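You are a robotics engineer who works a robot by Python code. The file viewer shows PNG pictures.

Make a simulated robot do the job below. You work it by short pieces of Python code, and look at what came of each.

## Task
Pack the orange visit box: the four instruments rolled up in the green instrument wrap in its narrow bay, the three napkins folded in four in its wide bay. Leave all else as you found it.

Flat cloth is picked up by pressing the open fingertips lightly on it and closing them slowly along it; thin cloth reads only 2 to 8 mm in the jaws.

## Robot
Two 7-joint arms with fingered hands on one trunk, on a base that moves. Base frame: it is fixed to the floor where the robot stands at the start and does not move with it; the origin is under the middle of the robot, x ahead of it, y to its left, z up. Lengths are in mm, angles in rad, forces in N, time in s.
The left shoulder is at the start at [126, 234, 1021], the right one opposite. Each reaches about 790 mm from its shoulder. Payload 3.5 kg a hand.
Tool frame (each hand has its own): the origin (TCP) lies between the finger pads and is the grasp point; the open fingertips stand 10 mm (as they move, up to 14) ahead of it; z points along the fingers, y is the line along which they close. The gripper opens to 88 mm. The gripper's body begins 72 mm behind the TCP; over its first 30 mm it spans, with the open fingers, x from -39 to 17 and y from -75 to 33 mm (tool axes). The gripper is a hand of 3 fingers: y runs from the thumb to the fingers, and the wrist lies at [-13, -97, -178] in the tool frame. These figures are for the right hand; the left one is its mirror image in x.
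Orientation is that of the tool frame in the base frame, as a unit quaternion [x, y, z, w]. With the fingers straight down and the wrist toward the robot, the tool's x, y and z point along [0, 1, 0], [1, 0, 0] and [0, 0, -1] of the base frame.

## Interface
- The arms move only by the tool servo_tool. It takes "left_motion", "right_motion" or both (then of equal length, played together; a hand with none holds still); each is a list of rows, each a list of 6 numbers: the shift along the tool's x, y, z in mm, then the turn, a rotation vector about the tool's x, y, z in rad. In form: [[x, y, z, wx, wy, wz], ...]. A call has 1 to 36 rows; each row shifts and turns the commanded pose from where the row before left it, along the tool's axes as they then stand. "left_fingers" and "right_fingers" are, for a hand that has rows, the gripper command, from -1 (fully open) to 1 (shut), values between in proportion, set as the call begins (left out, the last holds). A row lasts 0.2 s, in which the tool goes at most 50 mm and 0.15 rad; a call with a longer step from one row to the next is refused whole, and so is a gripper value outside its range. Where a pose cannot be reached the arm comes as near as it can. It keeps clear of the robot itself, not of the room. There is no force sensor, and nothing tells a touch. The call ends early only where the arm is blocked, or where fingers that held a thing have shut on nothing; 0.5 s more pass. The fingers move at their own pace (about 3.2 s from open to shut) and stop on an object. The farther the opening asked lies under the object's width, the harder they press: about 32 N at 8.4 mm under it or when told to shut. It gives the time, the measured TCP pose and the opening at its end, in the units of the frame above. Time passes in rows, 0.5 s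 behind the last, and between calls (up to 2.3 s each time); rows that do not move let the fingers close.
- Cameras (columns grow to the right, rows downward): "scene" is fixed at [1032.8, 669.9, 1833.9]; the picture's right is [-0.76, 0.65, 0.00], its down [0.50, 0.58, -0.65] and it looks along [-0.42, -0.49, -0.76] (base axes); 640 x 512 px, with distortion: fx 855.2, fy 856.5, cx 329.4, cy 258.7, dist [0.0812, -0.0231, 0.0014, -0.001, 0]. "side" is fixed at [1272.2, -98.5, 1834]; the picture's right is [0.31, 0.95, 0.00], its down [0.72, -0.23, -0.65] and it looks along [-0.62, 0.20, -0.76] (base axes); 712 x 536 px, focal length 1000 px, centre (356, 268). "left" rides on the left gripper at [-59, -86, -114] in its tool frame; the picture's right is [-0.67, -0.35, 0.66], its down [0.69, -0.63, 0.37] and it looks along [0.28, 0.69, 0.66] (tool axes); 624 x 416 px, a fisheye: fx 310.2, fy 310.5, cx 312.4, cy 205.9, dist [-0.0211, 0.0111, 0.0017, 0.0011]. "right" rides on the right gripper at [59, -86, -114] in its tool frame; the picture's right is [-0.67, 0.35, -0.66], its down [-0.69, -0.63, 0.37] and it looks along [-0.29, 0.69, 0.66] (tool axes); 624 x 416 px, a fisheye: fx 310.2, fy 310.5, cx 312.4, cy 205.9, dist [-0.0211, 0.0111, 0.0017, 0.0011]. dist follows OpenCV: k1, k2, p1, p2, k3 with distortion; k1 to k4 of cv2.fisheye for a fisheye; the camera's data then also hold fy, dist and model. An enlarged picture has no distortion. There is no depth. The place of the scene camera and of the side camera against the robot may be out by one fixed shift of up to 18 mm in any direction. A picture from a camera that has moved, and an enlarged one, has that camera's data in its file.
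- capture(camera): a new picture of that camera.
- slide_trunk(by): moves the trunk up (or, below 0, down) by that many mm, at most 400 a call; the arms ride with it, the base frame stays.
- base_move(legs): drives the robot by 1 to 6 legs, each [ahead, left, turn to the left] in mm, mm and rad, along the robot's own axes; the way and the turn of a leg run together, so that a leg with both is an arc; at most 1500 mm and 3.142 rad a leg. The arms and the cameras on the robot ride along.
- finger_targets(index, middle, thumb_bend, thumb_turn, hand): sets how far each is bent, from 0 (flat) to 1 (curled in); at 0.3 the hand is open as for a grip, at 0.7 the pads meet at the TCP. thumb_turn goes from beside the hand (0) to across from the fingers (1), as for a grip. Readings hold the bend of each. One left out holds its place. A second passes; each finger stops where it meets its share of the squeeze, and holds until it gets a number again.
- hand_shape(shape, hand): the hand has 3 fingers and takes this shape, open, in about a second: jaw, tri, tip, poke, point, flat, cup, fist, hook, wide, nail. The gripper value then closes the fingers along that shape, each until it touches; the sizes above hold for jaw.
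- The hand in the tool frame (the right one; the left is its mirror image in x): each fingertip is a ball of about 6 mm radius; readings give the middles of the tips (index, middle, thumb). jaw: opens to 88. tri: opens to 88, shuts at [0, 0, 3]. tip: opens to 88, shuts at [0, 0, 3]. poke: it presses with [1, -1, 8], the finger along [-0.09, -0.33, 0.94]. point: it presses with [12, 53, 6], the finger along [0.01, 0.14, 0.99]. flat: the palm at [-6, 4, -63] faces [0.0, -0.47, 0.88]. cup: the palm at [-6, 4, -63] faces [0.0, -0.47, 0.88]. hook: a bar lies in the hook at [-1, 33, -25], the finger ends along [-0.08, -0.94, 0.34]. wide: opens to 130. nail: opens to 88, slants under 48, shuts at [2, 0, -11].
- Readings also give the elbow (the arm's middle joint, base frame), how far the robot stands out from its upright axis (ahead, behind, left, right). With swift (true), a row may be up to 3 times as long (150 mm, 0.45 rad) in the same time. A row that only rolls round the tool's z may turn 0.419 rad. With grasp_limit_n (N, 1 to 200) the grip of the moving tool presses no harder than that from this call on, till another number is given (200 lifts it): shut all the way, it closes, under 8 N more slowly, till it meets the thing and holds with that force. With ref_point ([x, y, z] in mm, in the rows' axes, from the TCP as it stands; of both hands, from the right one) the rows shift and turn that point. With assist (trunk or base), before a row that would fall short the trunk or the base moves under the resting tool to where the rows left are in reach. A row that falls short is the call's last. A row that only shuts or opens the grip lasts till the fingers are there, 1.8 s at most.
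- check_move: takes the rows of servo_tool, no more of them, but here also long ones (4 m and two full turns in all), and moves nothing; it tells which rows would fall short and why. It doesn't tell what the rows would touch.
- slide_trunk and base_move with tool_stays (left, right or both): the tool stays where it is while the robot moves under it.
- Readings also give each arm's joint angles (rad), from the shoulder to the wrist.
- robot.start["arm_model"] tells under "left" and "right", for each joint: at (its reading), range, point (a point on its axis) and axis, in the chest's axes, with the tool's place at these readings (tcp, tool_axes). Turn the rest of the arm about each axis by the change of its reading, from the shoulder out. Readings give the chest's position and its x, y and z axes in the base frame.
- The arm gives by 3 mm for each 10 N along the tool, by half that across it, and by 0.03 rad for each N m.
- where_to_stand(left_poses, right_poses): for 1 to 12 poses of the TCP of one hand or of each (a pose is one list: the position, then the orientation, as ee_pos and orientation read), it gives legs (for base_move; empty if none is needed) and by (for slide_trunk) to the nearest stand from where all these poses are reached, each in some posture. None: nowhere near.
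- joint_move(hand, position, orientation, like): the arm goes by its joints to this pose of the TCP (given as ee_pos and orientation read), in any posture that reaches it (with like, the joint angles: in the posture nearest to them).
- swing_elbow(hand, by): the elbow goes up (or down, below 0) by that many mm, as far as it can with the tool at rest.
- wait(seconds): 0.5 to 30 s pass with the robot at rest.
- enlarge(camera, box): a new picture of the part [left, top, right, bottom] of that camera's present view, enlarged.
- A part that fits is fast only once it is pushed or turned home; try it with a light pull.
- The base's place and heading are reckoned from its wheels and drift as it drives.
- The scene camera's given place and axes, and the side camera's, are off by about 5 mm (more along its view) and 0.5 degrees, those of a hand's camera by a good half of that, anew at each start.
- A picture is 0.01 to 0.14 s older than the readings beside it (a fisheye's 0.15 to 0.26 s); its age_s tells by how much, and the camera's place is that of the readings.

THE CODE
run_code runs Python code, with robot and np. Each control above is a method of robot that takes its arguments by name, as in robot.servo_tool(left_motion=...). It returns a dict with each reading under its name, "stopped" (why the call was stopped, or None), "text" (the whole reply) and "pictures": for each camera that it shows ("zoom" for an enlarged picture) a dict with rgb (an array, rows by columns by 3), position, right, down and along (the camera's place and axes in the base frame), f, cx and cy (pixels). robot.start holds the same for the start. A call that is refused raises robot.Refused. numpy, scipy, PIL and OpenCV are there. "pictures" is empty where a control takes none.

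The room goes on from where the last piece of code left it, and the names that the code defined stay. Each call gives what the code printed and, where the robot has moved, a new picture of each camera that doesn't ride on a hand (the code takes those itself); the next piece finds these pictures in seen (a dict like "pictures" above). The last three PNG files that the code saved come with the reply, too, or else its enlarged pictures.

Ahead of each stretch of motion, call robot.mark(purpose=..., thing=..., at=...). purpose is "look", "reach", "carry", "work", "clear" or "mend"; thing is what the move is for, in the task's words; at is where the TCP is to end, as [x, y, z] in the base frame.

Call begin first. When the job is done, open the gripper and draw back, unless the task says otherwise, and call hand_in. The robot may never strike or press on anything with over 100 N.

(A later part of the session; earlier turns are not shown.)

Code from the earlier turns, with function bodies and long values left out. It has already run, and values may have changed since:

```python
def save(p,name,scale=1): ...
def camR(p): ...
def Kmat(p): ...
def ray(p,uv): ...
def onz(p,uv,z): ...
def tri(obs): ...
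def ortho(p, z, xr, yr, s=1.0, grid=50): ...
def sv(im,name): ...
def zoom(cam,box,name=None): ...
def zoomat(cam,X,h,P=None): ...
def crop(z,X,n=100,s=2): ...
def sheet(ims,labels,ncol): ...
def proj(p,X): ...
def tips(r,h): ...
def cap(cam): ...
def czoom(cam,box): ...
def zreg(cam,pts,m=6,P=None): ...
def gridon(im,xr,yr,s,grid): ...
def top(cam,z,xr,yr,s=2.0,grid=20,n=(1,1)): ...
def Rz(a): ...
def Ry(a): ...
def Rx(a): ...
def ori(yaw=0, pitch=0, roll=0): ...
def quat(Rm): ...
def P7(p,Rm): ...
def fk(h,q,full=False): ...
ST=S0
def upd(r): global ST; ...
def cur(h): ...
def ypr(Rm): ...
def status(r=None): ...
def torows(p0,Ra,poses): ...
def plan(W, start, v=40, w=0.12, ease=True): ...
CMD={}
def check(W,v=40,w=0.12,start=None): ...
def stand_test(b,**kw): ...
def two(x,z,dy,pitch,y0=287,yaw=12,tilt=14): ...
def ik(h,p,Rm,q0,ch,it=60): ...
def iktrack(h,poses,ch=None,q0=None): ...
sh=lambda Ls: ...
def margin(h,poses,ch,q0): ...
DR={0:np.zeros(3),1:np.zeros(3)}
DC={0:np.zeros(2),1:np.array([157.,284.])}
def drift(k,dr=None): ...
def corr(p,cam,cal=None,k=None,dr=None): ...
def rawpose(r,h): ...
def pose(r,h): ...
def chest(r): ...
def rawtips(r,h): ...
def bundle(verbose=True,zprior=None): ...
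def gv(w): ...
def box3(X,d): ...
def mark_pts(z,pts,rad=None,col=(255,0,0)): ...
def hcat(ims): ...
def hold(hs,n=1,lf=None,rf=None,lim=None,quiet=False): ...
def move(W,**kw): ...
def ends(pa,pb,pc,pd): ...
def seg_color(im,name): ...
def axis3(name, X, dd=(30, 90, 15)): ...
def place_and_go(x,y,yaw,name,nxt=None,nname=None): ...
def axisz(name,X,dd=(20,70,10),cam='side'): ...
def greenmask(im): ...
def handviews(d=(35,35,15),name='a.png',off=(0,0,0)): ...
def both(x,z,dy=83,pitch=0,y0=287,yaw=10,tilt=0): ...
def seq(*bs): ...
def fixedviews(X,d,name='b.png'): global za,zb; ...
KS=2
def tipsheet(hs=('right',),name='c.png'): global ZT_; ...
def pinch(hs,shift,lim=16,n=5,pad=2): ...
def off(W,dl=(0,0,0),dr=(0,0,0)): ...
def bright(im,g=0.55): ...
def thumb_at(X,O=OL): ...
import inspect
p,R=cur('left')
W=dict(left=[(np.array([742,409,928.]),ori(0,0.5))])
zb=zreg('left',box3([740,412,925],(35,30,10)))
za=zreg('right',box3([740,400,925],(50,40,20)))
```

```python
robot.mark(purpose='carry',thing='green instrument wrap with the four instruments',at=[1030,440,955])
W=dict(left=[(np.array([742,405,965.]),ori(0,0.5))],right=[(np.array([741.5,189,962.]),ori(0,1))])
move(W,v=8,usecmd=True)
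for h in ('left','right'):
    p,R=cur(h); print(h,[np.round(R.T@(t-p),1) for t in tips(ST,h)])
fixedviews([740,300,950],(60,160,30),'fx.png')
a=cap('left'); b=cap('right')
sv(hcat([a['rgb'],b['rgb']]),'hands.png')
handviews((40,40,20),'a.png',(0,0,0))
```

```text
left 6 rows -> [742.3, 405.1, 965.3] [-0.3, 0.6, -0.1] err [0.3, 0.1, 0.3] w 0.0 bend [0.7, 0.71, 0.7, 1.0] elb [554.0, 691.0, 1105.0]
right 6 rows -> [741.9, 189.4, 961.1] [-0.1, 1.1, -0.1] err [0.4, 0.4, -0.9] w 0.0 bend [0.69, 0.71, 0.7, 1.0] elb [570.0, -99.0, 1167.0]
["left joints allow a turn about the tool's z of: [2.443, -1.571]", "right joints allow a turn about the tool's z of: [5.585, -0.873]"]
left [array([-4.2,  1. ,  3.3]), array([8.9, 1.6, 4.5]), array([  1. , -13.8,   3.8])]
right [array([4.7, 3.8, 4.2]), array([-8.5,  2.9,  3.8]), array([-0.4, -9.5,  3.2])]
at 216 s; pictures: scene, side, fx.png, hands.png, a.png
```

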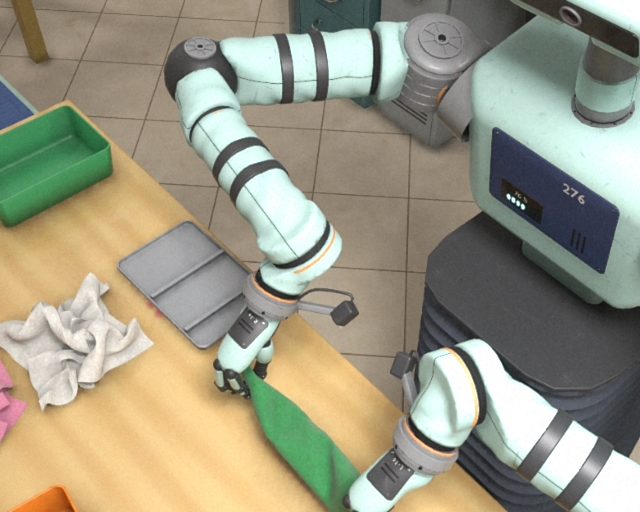

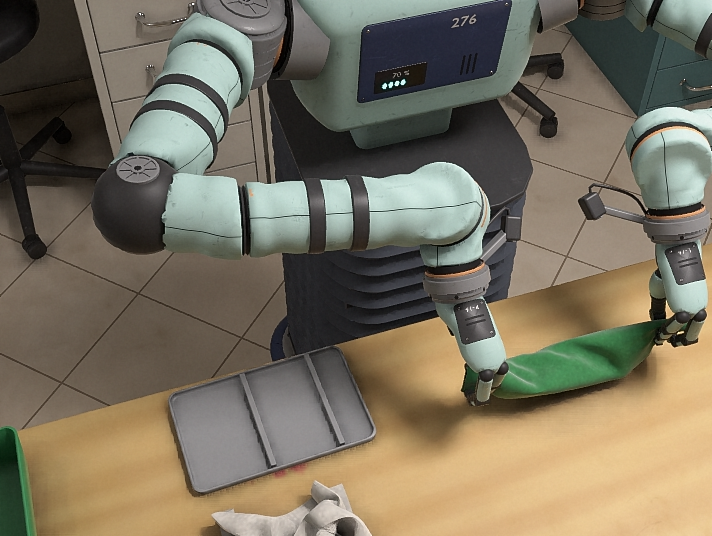

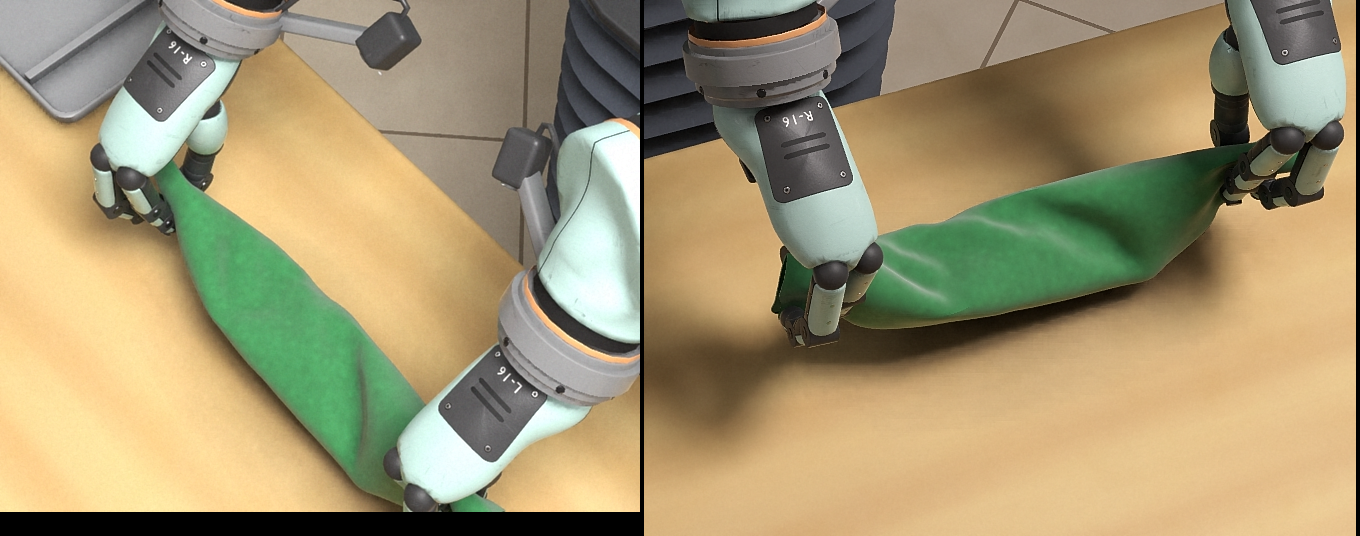

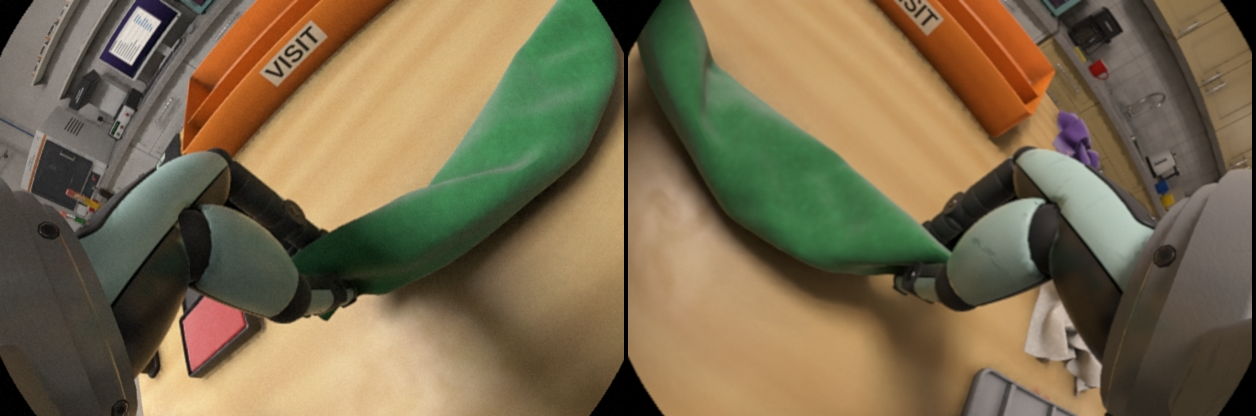

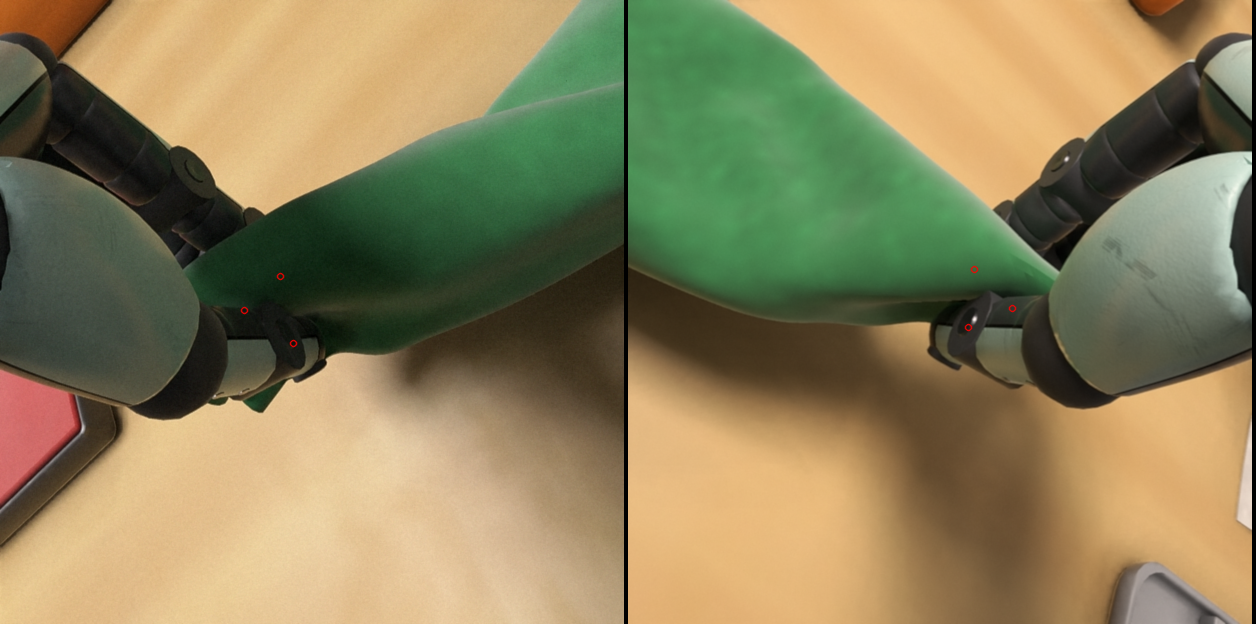

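```python
W=dict(left=[(np.array([745,405,1000.]),ori(0,0.5)),(np.array([765,409,1040.]),ori(0,0.5))],right=[(np.array([745,189,995.]),ori(0,1)),(np.array([760,193,1030.]),ori(0,1))])
move(W,v=10,usecmd=True)
for h in ('left','right'):
    p,R=cur(h); print(h,[np.round(R.T@(t-p),1) for t in tips(ST,h)])
fixedviews([762,300,1010],(60,160,40),'fx.png')
a=cap('left'); b=cap('right')
sv(hcat([a['rgb'],b['rgb']]),'hands.png')
handviews((40,40,20),'a.png',(0,0,0))
```

```text
left 10 rows -> [765.5, 408.7, 1040.3] [-0.3, 0.6, -0.1] err [0.5, -0.3, 0.3] w 0.0 bend [0.7, 0.71, 0.7, 1.0] elb [561.0, 683.0, 1151.0]
right 10 rows -> [760.1, 193.5, 1029.8] [-0.1, 1.1, -0.1] err [0.1, 0.5, -0.2] w 0.0 bend [0.69, 0.71, 0.7, 1.0] elb [569.0, -91.0, 1206.0]
["left joints allow a turn about the tool's z of: [2.094, -1.571]", "right joints allow a turn about the tool's z of: [5.411, -0.698]"]
left [array([-5.3,  2.4,  3.2]), array([8.9, 1.6, 4.5]), array([  1.2, -13.4,   4. ])]
right [array([4.7, 3.8, 4.2]), array([-8.5,  2.9,  3.8]), array([-0.4, -9.5,  3.2])]
at 219 s; pictures: scene, side, fx.png, hands.png, a.png
```

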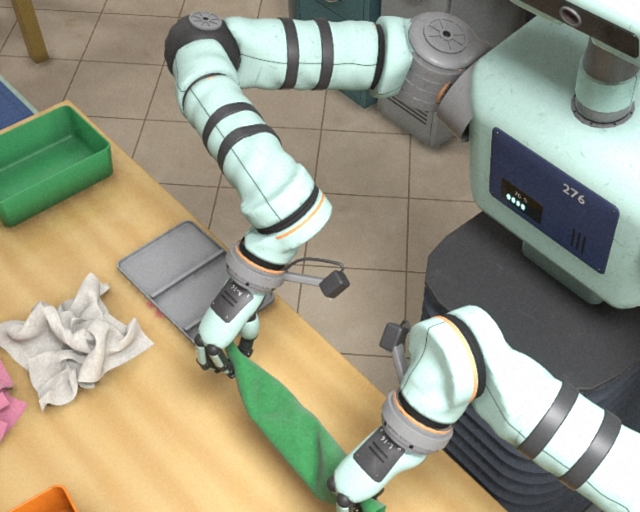

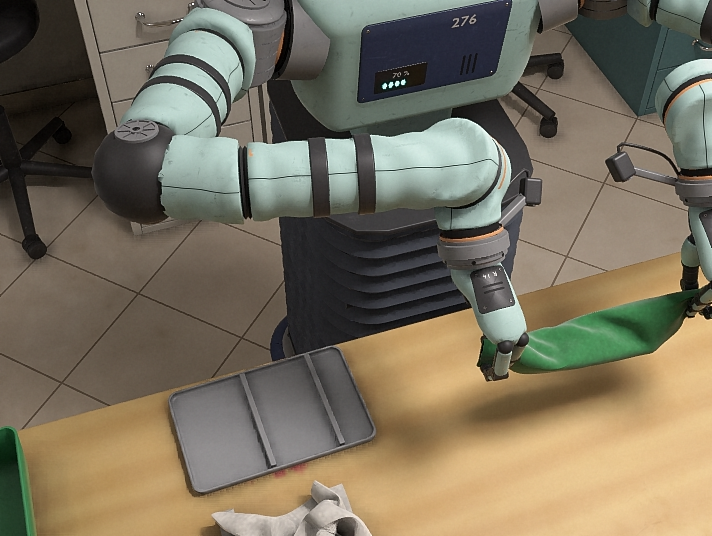

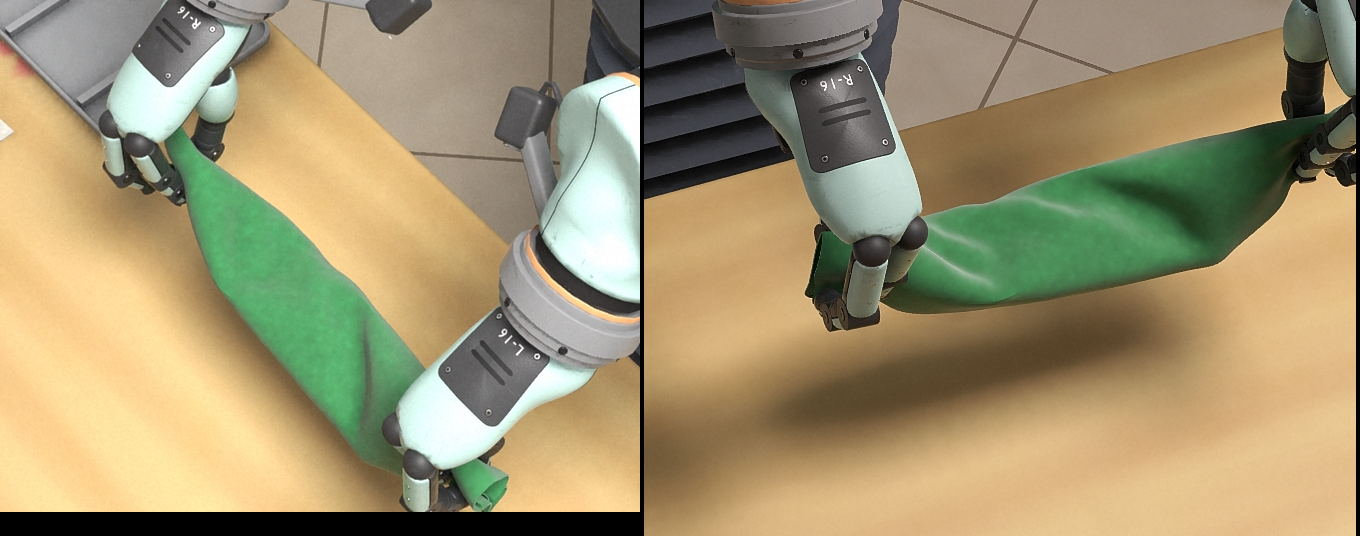

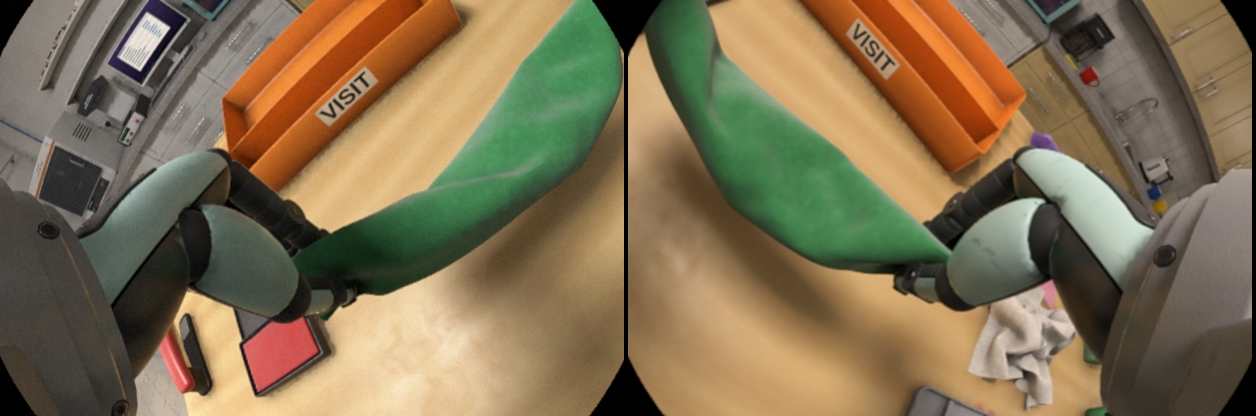

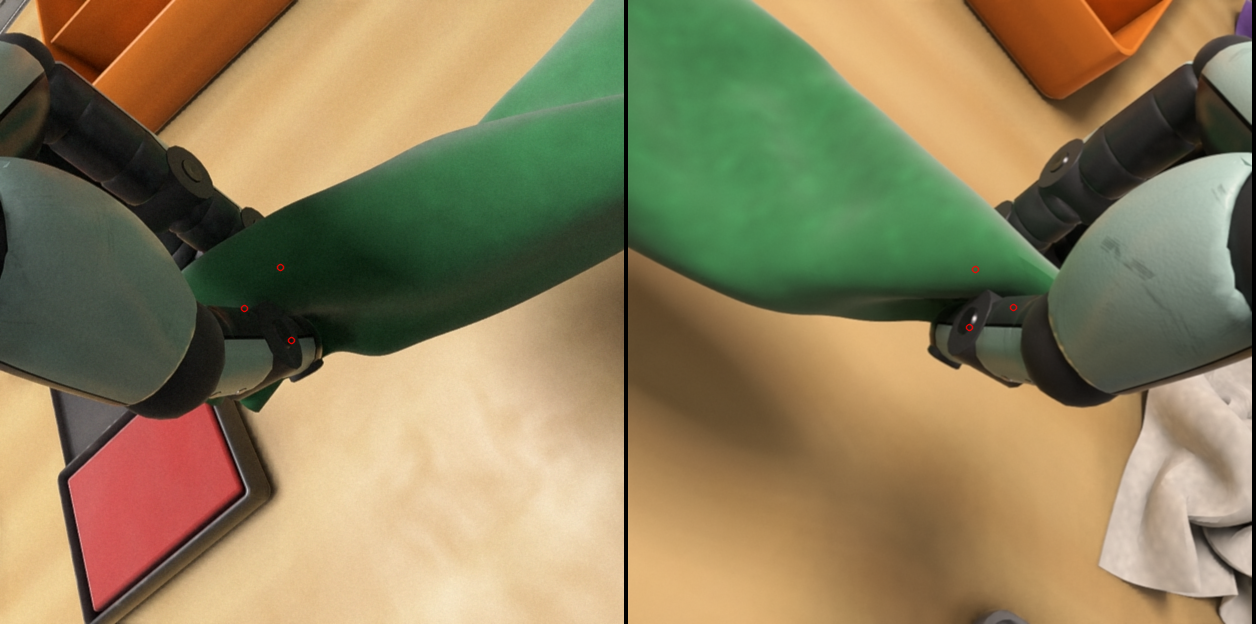

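```python
print(tri([(zb,(1220-644,263)),(za,(362,462))]))
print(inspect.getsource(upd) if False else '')
print(DC,DR,KS)
robot.mark(purpose='carry',thing='green instrument wrap with the four instruments',at=[1030,440,955])
r=robot.base_move(legs=[[80,0,0]]); upd(r); print(r['stopped'])
CMD.clear(); KS=3; 
print([k for k in r.keys()])
print(r['text'][:1500])
```

```text
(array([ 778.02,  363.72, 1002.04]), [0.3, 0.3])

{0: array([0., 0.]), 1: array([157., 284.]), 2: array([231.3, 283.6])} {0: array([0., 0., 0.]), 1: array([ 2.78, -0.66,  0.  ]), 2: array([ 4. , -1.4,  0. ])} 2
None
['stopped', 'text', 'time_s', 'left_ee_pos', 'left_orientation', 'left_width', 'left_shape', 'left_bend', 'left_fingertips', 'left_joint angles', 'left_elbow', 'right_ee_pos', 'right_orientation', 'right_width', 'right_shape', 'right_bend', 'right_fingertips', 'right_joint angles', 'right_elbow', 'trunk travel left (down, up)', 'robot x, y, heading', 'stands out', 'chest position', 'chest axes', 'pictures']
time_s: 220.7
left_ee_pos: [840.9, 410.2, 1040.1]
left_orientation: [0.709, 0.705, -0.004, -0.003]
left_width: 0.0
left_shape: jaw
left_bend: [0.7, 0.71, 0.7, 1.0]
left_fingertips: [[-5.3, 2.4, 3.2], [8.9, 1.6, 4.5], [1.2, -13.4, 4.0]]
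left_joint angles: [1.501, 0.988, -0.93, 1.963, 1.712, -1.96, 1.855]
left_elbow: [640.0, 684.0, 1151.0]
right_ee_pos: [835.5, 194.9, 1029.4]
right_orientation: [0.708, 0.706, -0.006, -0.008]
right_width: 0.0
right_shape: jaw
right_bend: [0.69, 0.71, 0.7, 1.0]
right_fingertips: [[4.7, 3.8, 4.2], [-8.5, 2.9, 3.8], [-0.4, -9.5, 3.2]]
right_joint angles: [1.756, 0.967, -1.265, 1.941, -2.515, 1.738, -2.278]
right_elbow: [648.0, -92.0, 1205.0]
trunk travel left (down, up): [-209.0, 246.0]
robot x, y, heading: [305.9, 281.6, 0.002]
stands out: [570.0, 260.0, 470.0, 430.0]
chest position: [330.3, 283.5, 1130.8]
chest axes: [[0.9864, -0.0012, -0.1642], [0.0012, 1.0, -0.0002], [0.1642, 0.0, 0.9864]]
at 221 s; pictures: scene, side
```

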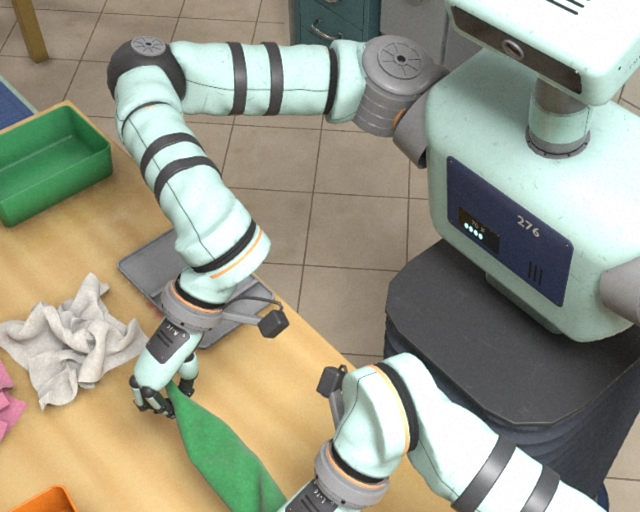

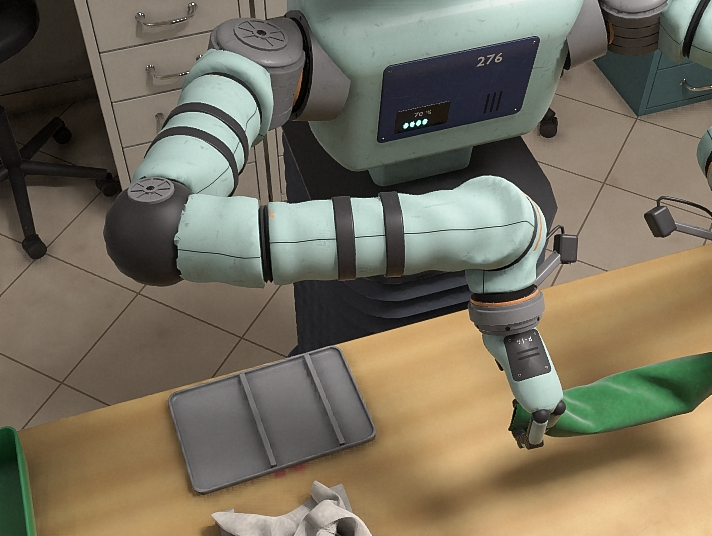

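```python
KS=3; DC[3]=np.array([309.9,280.2]); DR[3]=DR[2].copy(); upd(r); status()
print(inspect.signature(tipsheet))
a=cap('left'); b=cap('right')
box=np.array([[963,157,968],[998,512,968],[1266,486,968],[1229,130,968],[1038,153,968],[1074,498,968.]])
def showbox(p):
    im=p['rgb'].copy()
    return im
sv(hcat([mark_pts(a,box),mark_pts(b,box)]) if False else hcat([a['rgb'],b['rgb']]),'hands.png')
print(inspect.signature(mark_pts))
t1=top('left',968,(930,1290),(110,540),1.6,20,(1,1)); t2=top('right',968,(930,1290),(110,540),1.6,20,(1,1))
sv(hcat([t1,t2]),'top.png')
```

```text
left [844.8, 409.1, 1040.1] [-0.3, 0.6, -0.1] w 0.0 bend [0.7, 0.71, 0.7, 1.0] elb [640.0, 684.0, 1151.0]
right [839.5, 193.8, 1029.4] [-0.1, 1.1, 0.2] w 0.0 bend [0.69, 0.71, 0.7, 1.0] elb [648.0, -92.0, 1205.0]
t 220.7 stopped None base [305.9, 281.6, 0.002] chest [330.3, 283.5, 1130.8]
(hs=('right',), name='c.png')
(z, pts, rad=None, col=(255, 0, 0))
at 223 s; pictures: hands.png, top.png
```

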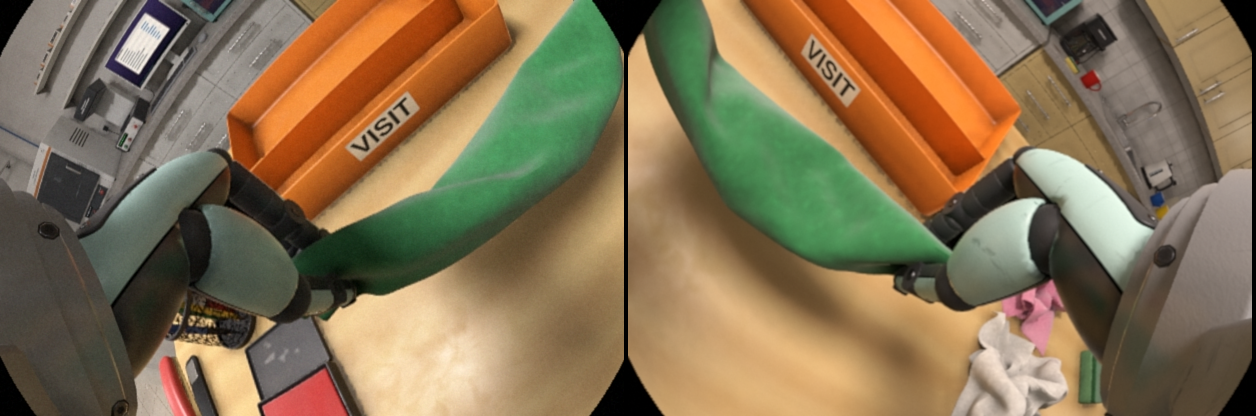

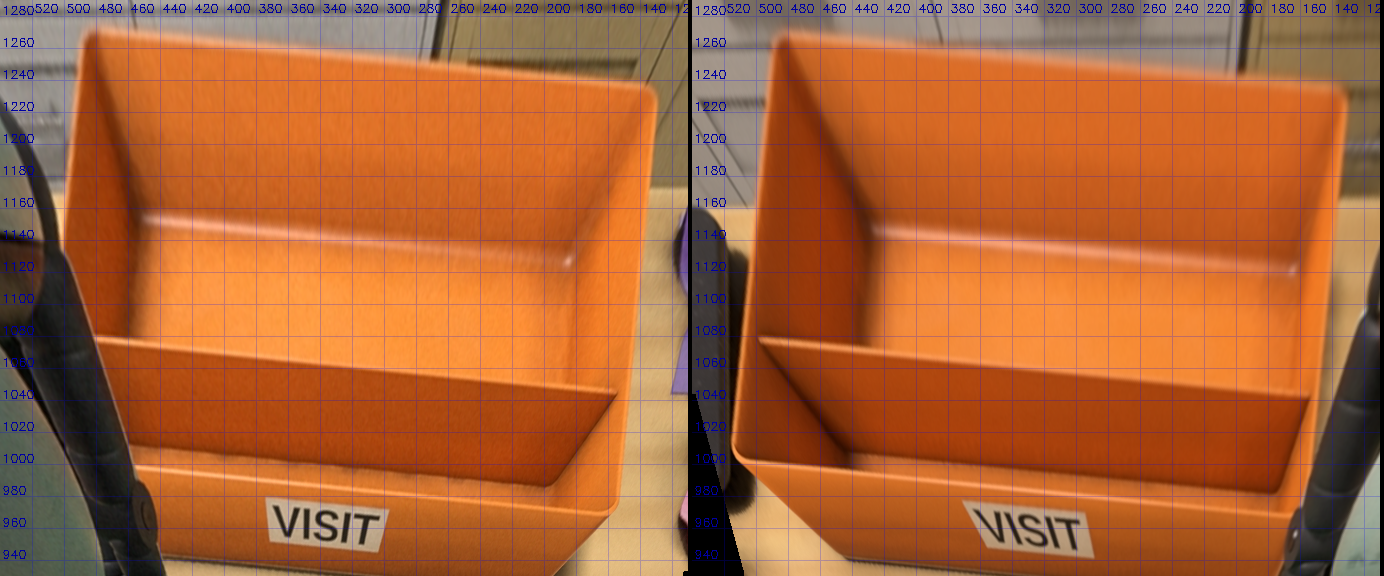

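```python
def bay(s,dx=0,z=1020): return np.array([1022+0.099*s+dx,329+0.995*s,z])
W=dict(left=[(np.array([940,425,1042.]),ori(-3,0.5)),(bay(108,0,1022),ori(-5.7,0.5))],right=[(np.array([925,209,1032.]),ori(-3,1)),(bay(-108,0,1014),ori(-5.7,1))])
W2=dict(left=W['left']+[(bay(108,0,948),ori(-5.7,0.5))],right=W['right']+[(bay(-108,0,946),ori(-5.7,1))])
move(W2,chk=True)
```

```text
8 rows; every row is in reach
left fingertips at the last pose, as now bent (base frame): [[1029.0, 431.0, 945.0], [1031.0, 446.0, 944.0], [1015.0, 440.0, 944.0]]
right fingertips at the last pose, as now bent (base frame): [[1011.0, 227.0, 942.0], [1009.0, 213.0, 942.0], [997.0, 224.0, 943.0]]
at 223 s; pictures: scene, side
```

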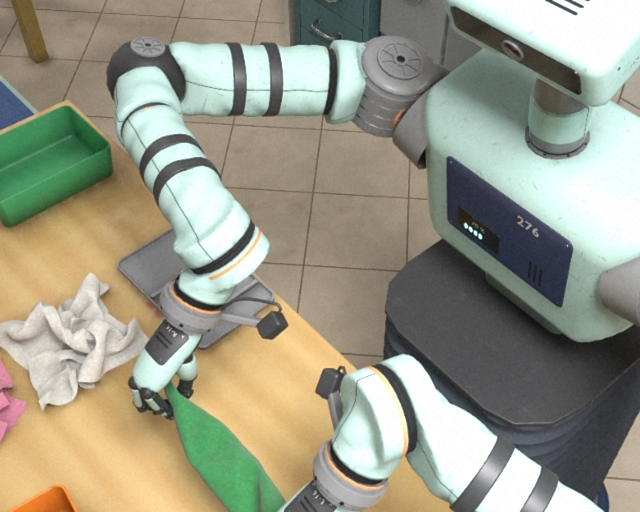

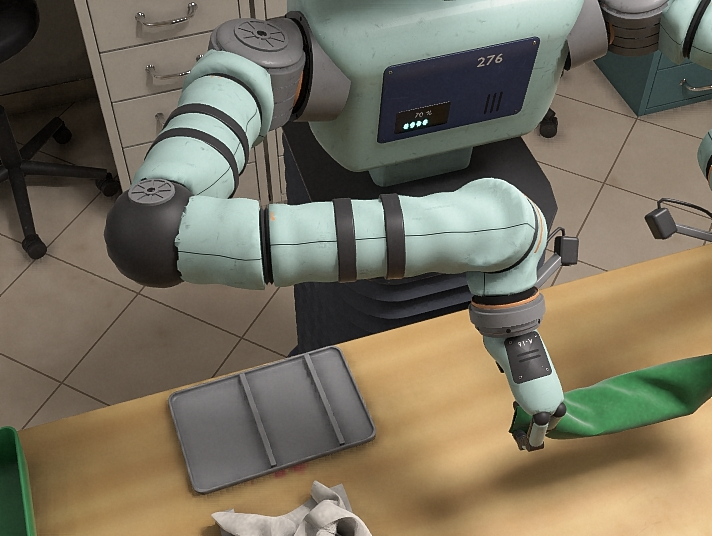

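```python
move(W,v=22)
a=cap('left'); b=cap('right')
sv(hcat([a['rgb'],b['rgb']]),'hands.png')
t1=top('left',968,(930,1130),(130,540),2.0,20,(1,1)); t2=top('right',968,(930,1130),(130,540),2.0,20,(1,1))
sv(np.vstack([t1,t2]),'top.png')
```

```text
left 10 rows -> [1031.8, 436.1, 1021.9] [-5.5, 0.2, -0.1] err [-0.9, -0.4, -0.1] w 0.0 bend [0.7, 0.71, 0.7, 1.0] elb [681.0, 587.0, 1132.0]
right 10 rows -> [1010.6, 220.8, 1014.3] [-5.6, 0.9, 0.0] err [-0.7, -0.7, 0.3] w 0.0 bend [0.69, 0.71, 0.7, 1.0] elb [687.0, 33.0, 1180.0]
["left joints allow a turn about the tool's z of: [0.698, -0.873]", "right joints allow a turn about the tool's z of: [0.524, -0.349]"]
at 226 s; pictures: scene, side, hands.png, top.png
```

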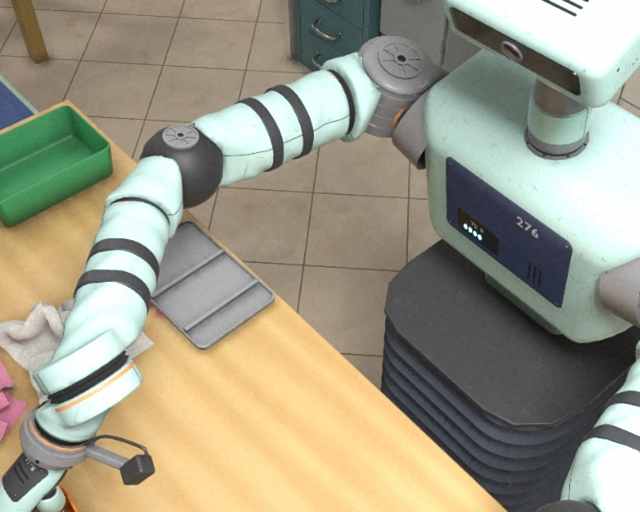

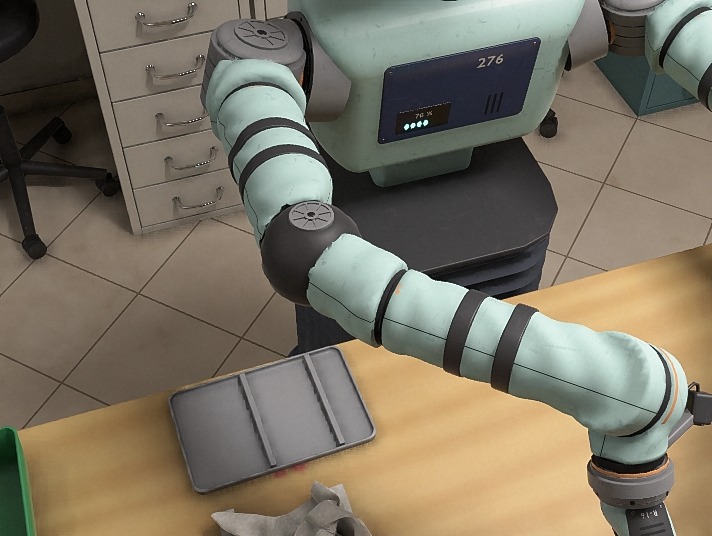

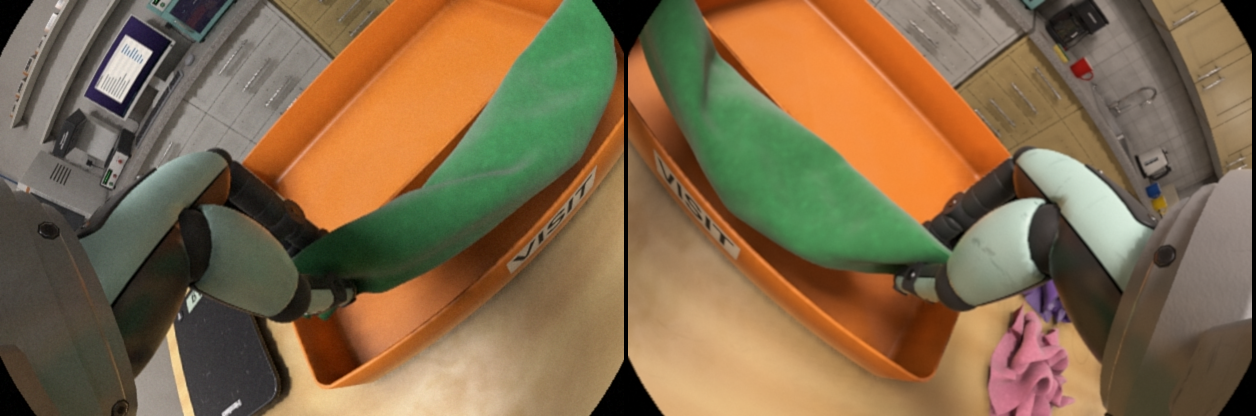

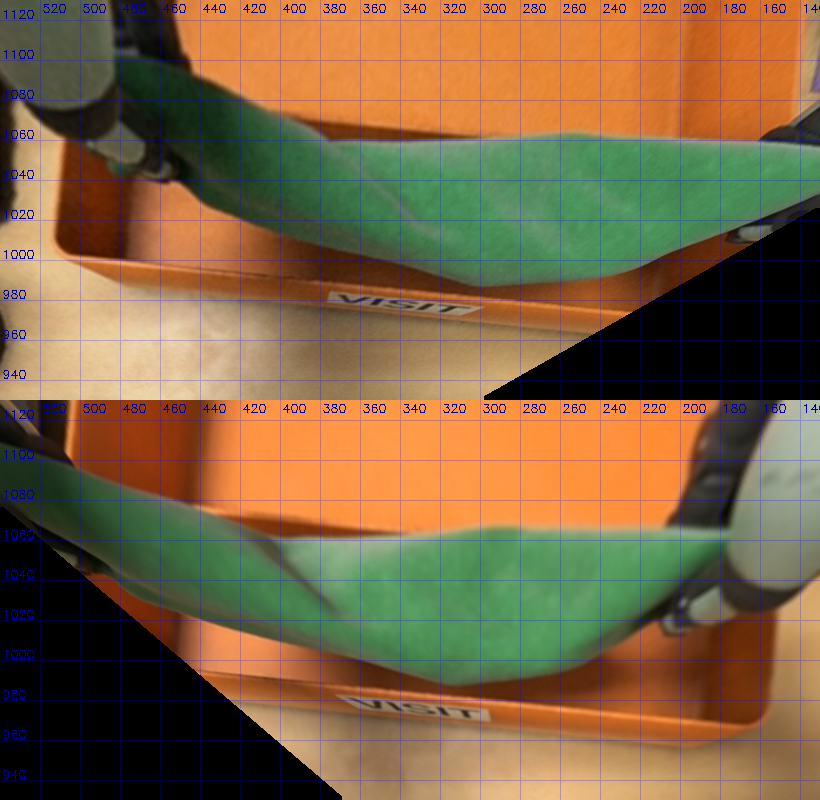

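```python
W=dict(left=[(bay(108,8,1006),ori(-5.7,0.5)),(bay(108,8,980),ori(-5.7,0.5)),(bay(108,5,956),ori(-5.7,0.5))],
       right=[(bay(-108,9,998),ori(-5.7,1)),(bay(-108,9,974),ori(-5.7,1)),(bay(-108,5,952),ori(-5.7,1))])
move(W,v=10)
a=cap('left'); b=cap('right')
sv(hcat([a['rgb'],b['rgb']]),'hands.png')
handviews((55,50,25),'a.png',(0,0,10))
for h in ('left','right'):
    p,R=cur(h); print(h,[np.round(R.T@(t-p),1) for t in tips(ST,h)])
```

```text
left 8 rows -> [1038.1, 436.9, 955.6] [-6.0, 0.9, 0.0] err [0.4, 0.4, -0.4] w 0.0 bend [0.7, 0.71, 0.7, 1.0] elb [680.0, 583.0, 1100.0]
right 8 rows -> [1016.6, 221.7, 951.8] [-5.6, 0.9, 0.0] err [0.3, 0.1, -0.2] w 0.0 bend [0.69, 0.71, 0.7, 1.0] elb [689.0, 38.0, 1146.0]
["left joints allow a turn about the tool's z of: [0.698, -0.873]", "right joints allow a turn about the tool's z of: [0.524, -0.349]"]
left [array([-5.3,  2.4,  3.2]), array([8.9, 1.6, 4.5]), array([  1.2, -13.4,   4. ])]
right [array([4.7, 3.8, 4.2]), array([-8.5,  2.9,  3.8]), array([-0.4, -9.5,  3.2])]
at 229 s; pictures: scene, side, hands.png, a.png
```

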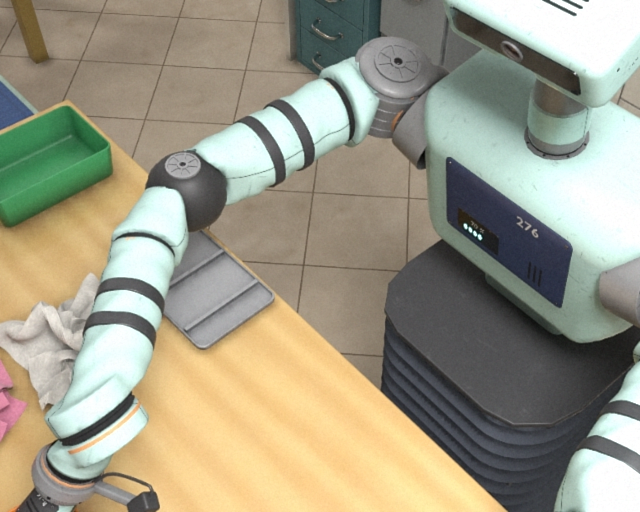

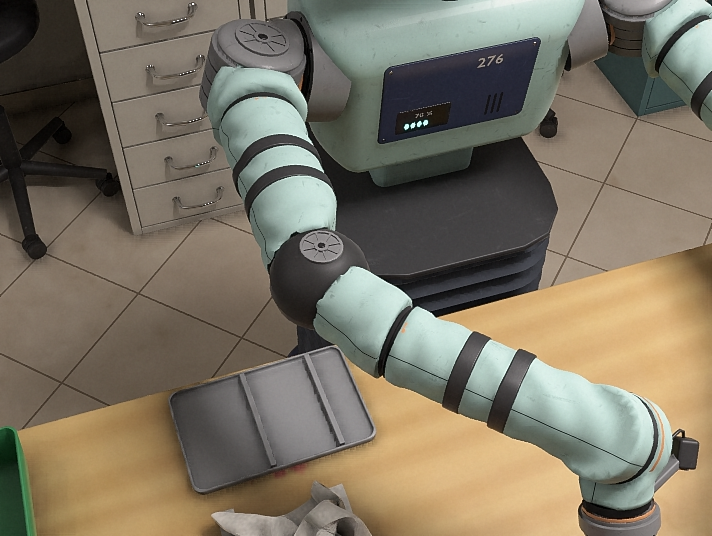

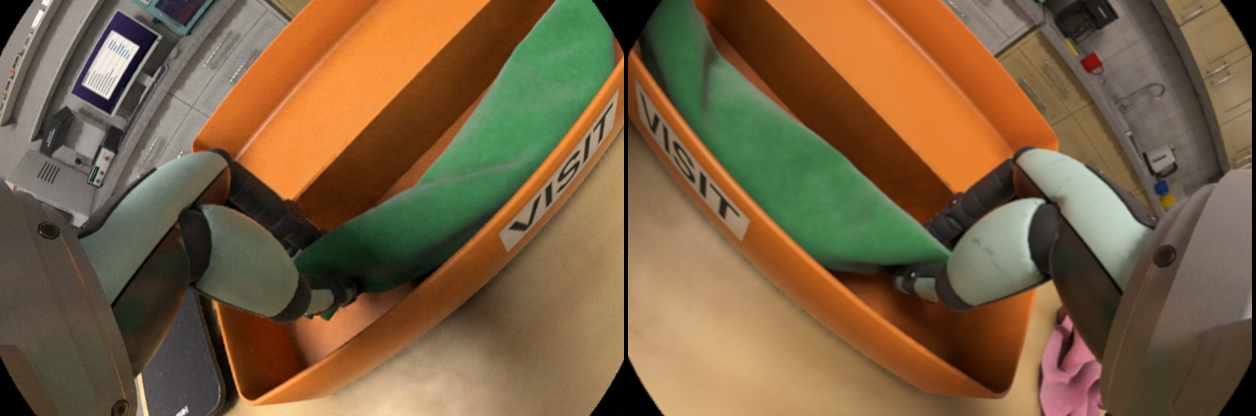

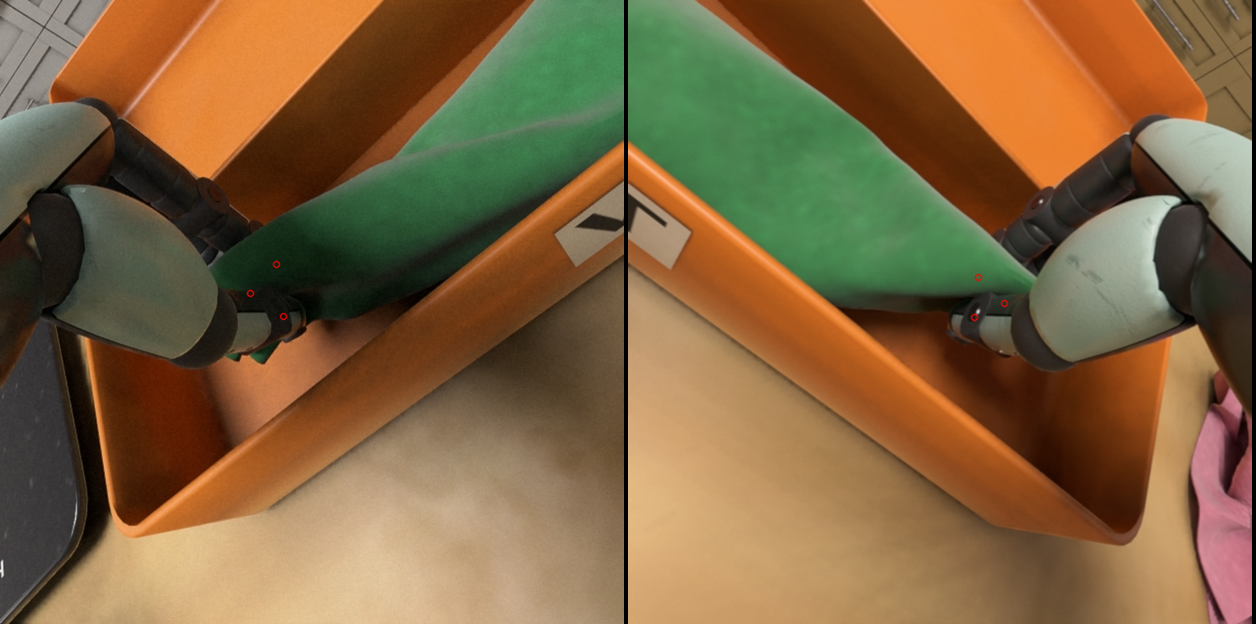

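```python
W=dict(left=[(bay(108,3,948),ori(-5.7,0.5))],right=[(bay(-108,3,945),ori(-5.7,1))])
move(W,v=5)
robot.mark(purpose='clear',thing='green instrument wrap with the four instruments',at=[1030,440,1020])
hold(['left','right'],1,lf=gv(22),rf=gv(22),lim=7)
a=cap('left'); b=cap('right')
sv(hcat([a['rgb'],b['rgb']]),'hands.png')
handviews((55,50,25),'a.png',(0,0,0))
```

```text
left 2 rows -> [1035.9, 436.2, 948.7] [-5.9, 0.5, -0.2] err [0.2, -0.3, 0.7] w 0.0 bend [0.7, 0.71, 0.7, 1.0] elb [678.0, 587.0, 1095.0]
right 2 rows -> [1014.4, 222.2, 944.6] [-6.1, 1.1, 0.0] err [0.1, 0.6, -0.4] w 0.0 bend [0.69, 0.71, 0.7, 1.0] elb [689.0, 37.0, 1142.0]
["left joints allow a turn about the tool's z of: [0.698, -0.873]", "right joints allow a turn about the tool's z of: [0.524, -0.349]"]
left grip [1035.6, 436.1, 948.8] w 21.4 bend [0.59, 0.6, 0.61, 1.0] tips [[-5.1, 18.9, 3.4], [8.9, 16.7, 3.1], [0.3, -18.3, 2.1]] t 230.5 None
right grip [1014.1, 222.2, 945.2] w 20.4 bend [0.59, 0.6, 0.61, 1.0] tips [[5.3, 16.0, 4.3], [-8.8, 17.5, 2.7], [-0.4, -17.7, 2.8]] t 230.5 None
at 231 s; pictures: scene, side, hands.png, a.png
```

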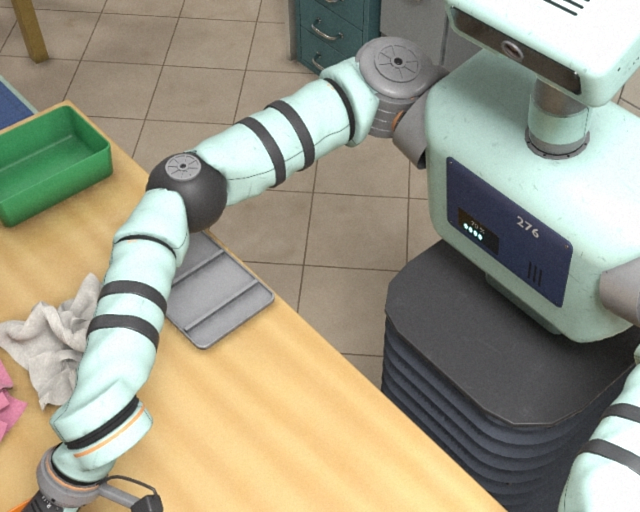

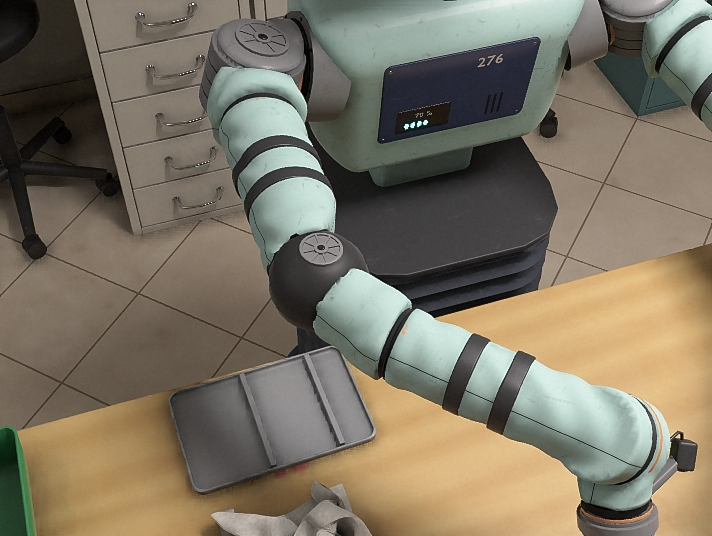

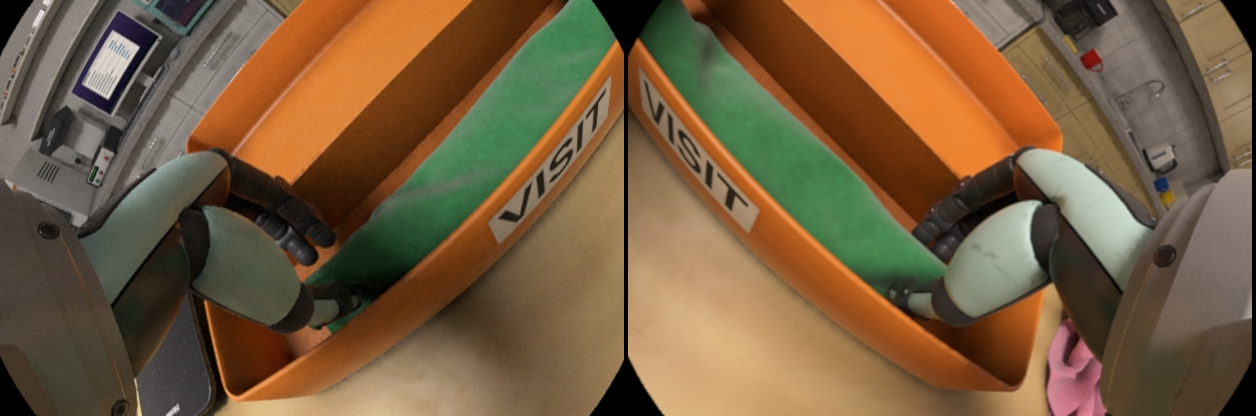

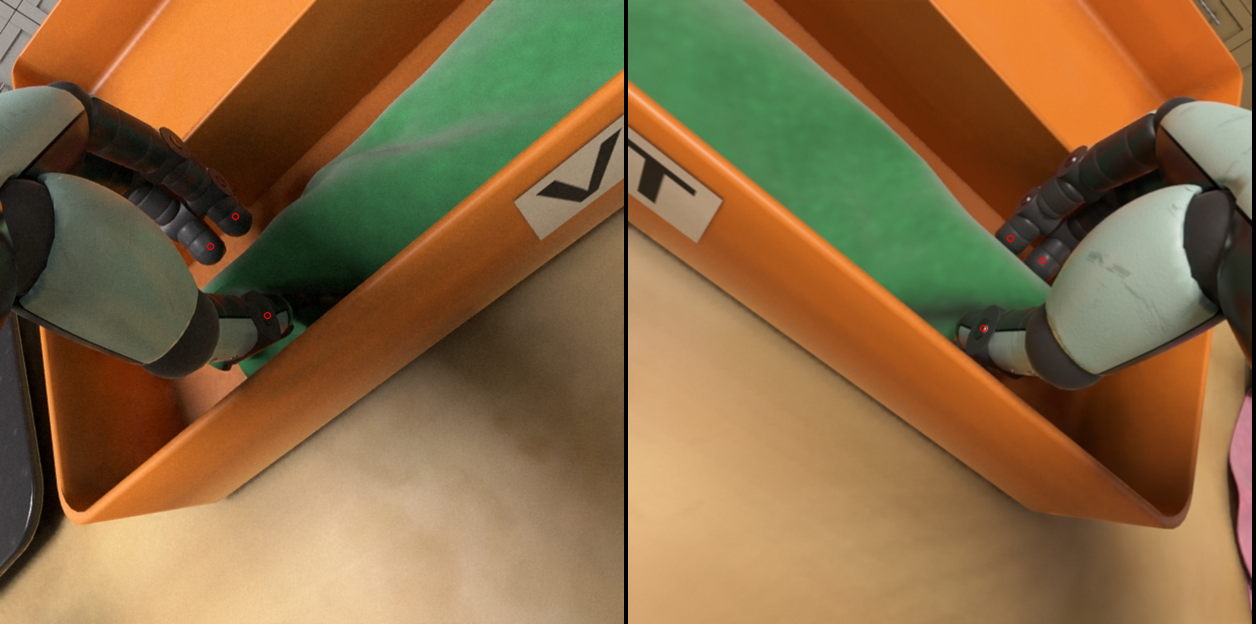

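```python
W=dict(left=[(bay(108,1,985),ori(-5.7,0.5)),(bay(108,0,1030),ori(-5.7,0.5))],right=[(bay(-108,1,985),ori(-5.7,1)),(bay(-108,0,1030),ori(-5.7,1))])
move(W,v=18,usecmd=True)
a=cap('left'); b=cap('right')
sv(hcat([a['rgb'],b['rgb']]),'hands.png')
t1=top('left',968,(930,1130),(130,540),2.0,20,(1,1)); t2=top('right',968,(930,1130),(130,540),2.0,20,(1,1))
sv(np.vstack([t1,t2]),'top.png')
za=zreg('left',box3([1035,450,925],(40,55,15))); zb=zreg('right',box3([1012,210,925],(40,55,15)))
sv(hcat([za['rgb'],zb['rgb']]),'ends.png')
```

```text
left 6 rows -> [1032.2, 436.1, 1030.2] [-6.0, 0.6, -0.2] err [-0.5, -0.4, 0.2] w 21.8 bend [0.6, 0.6, 0.61, 1.0] elb [682.1, 584.0, 1135.0]
right 6 rows -> [1011.8, 221.5, 1029.9] [-6.1, 1.1, 0.0] err [0.5, 0.0, -0.1] w 20.7 bend [0.6, 0.6, 0.61, 1.0] elb [686.0, 38.0, 1192.0]
["left joints allow a turn about the tool's z of: [0.698, -0.873]", "right joints allow a turn about the tool's z of: [0.524, -0.349]"]
at 232 s; pictures: scene, side, hands.png, top.png, ends.png
```

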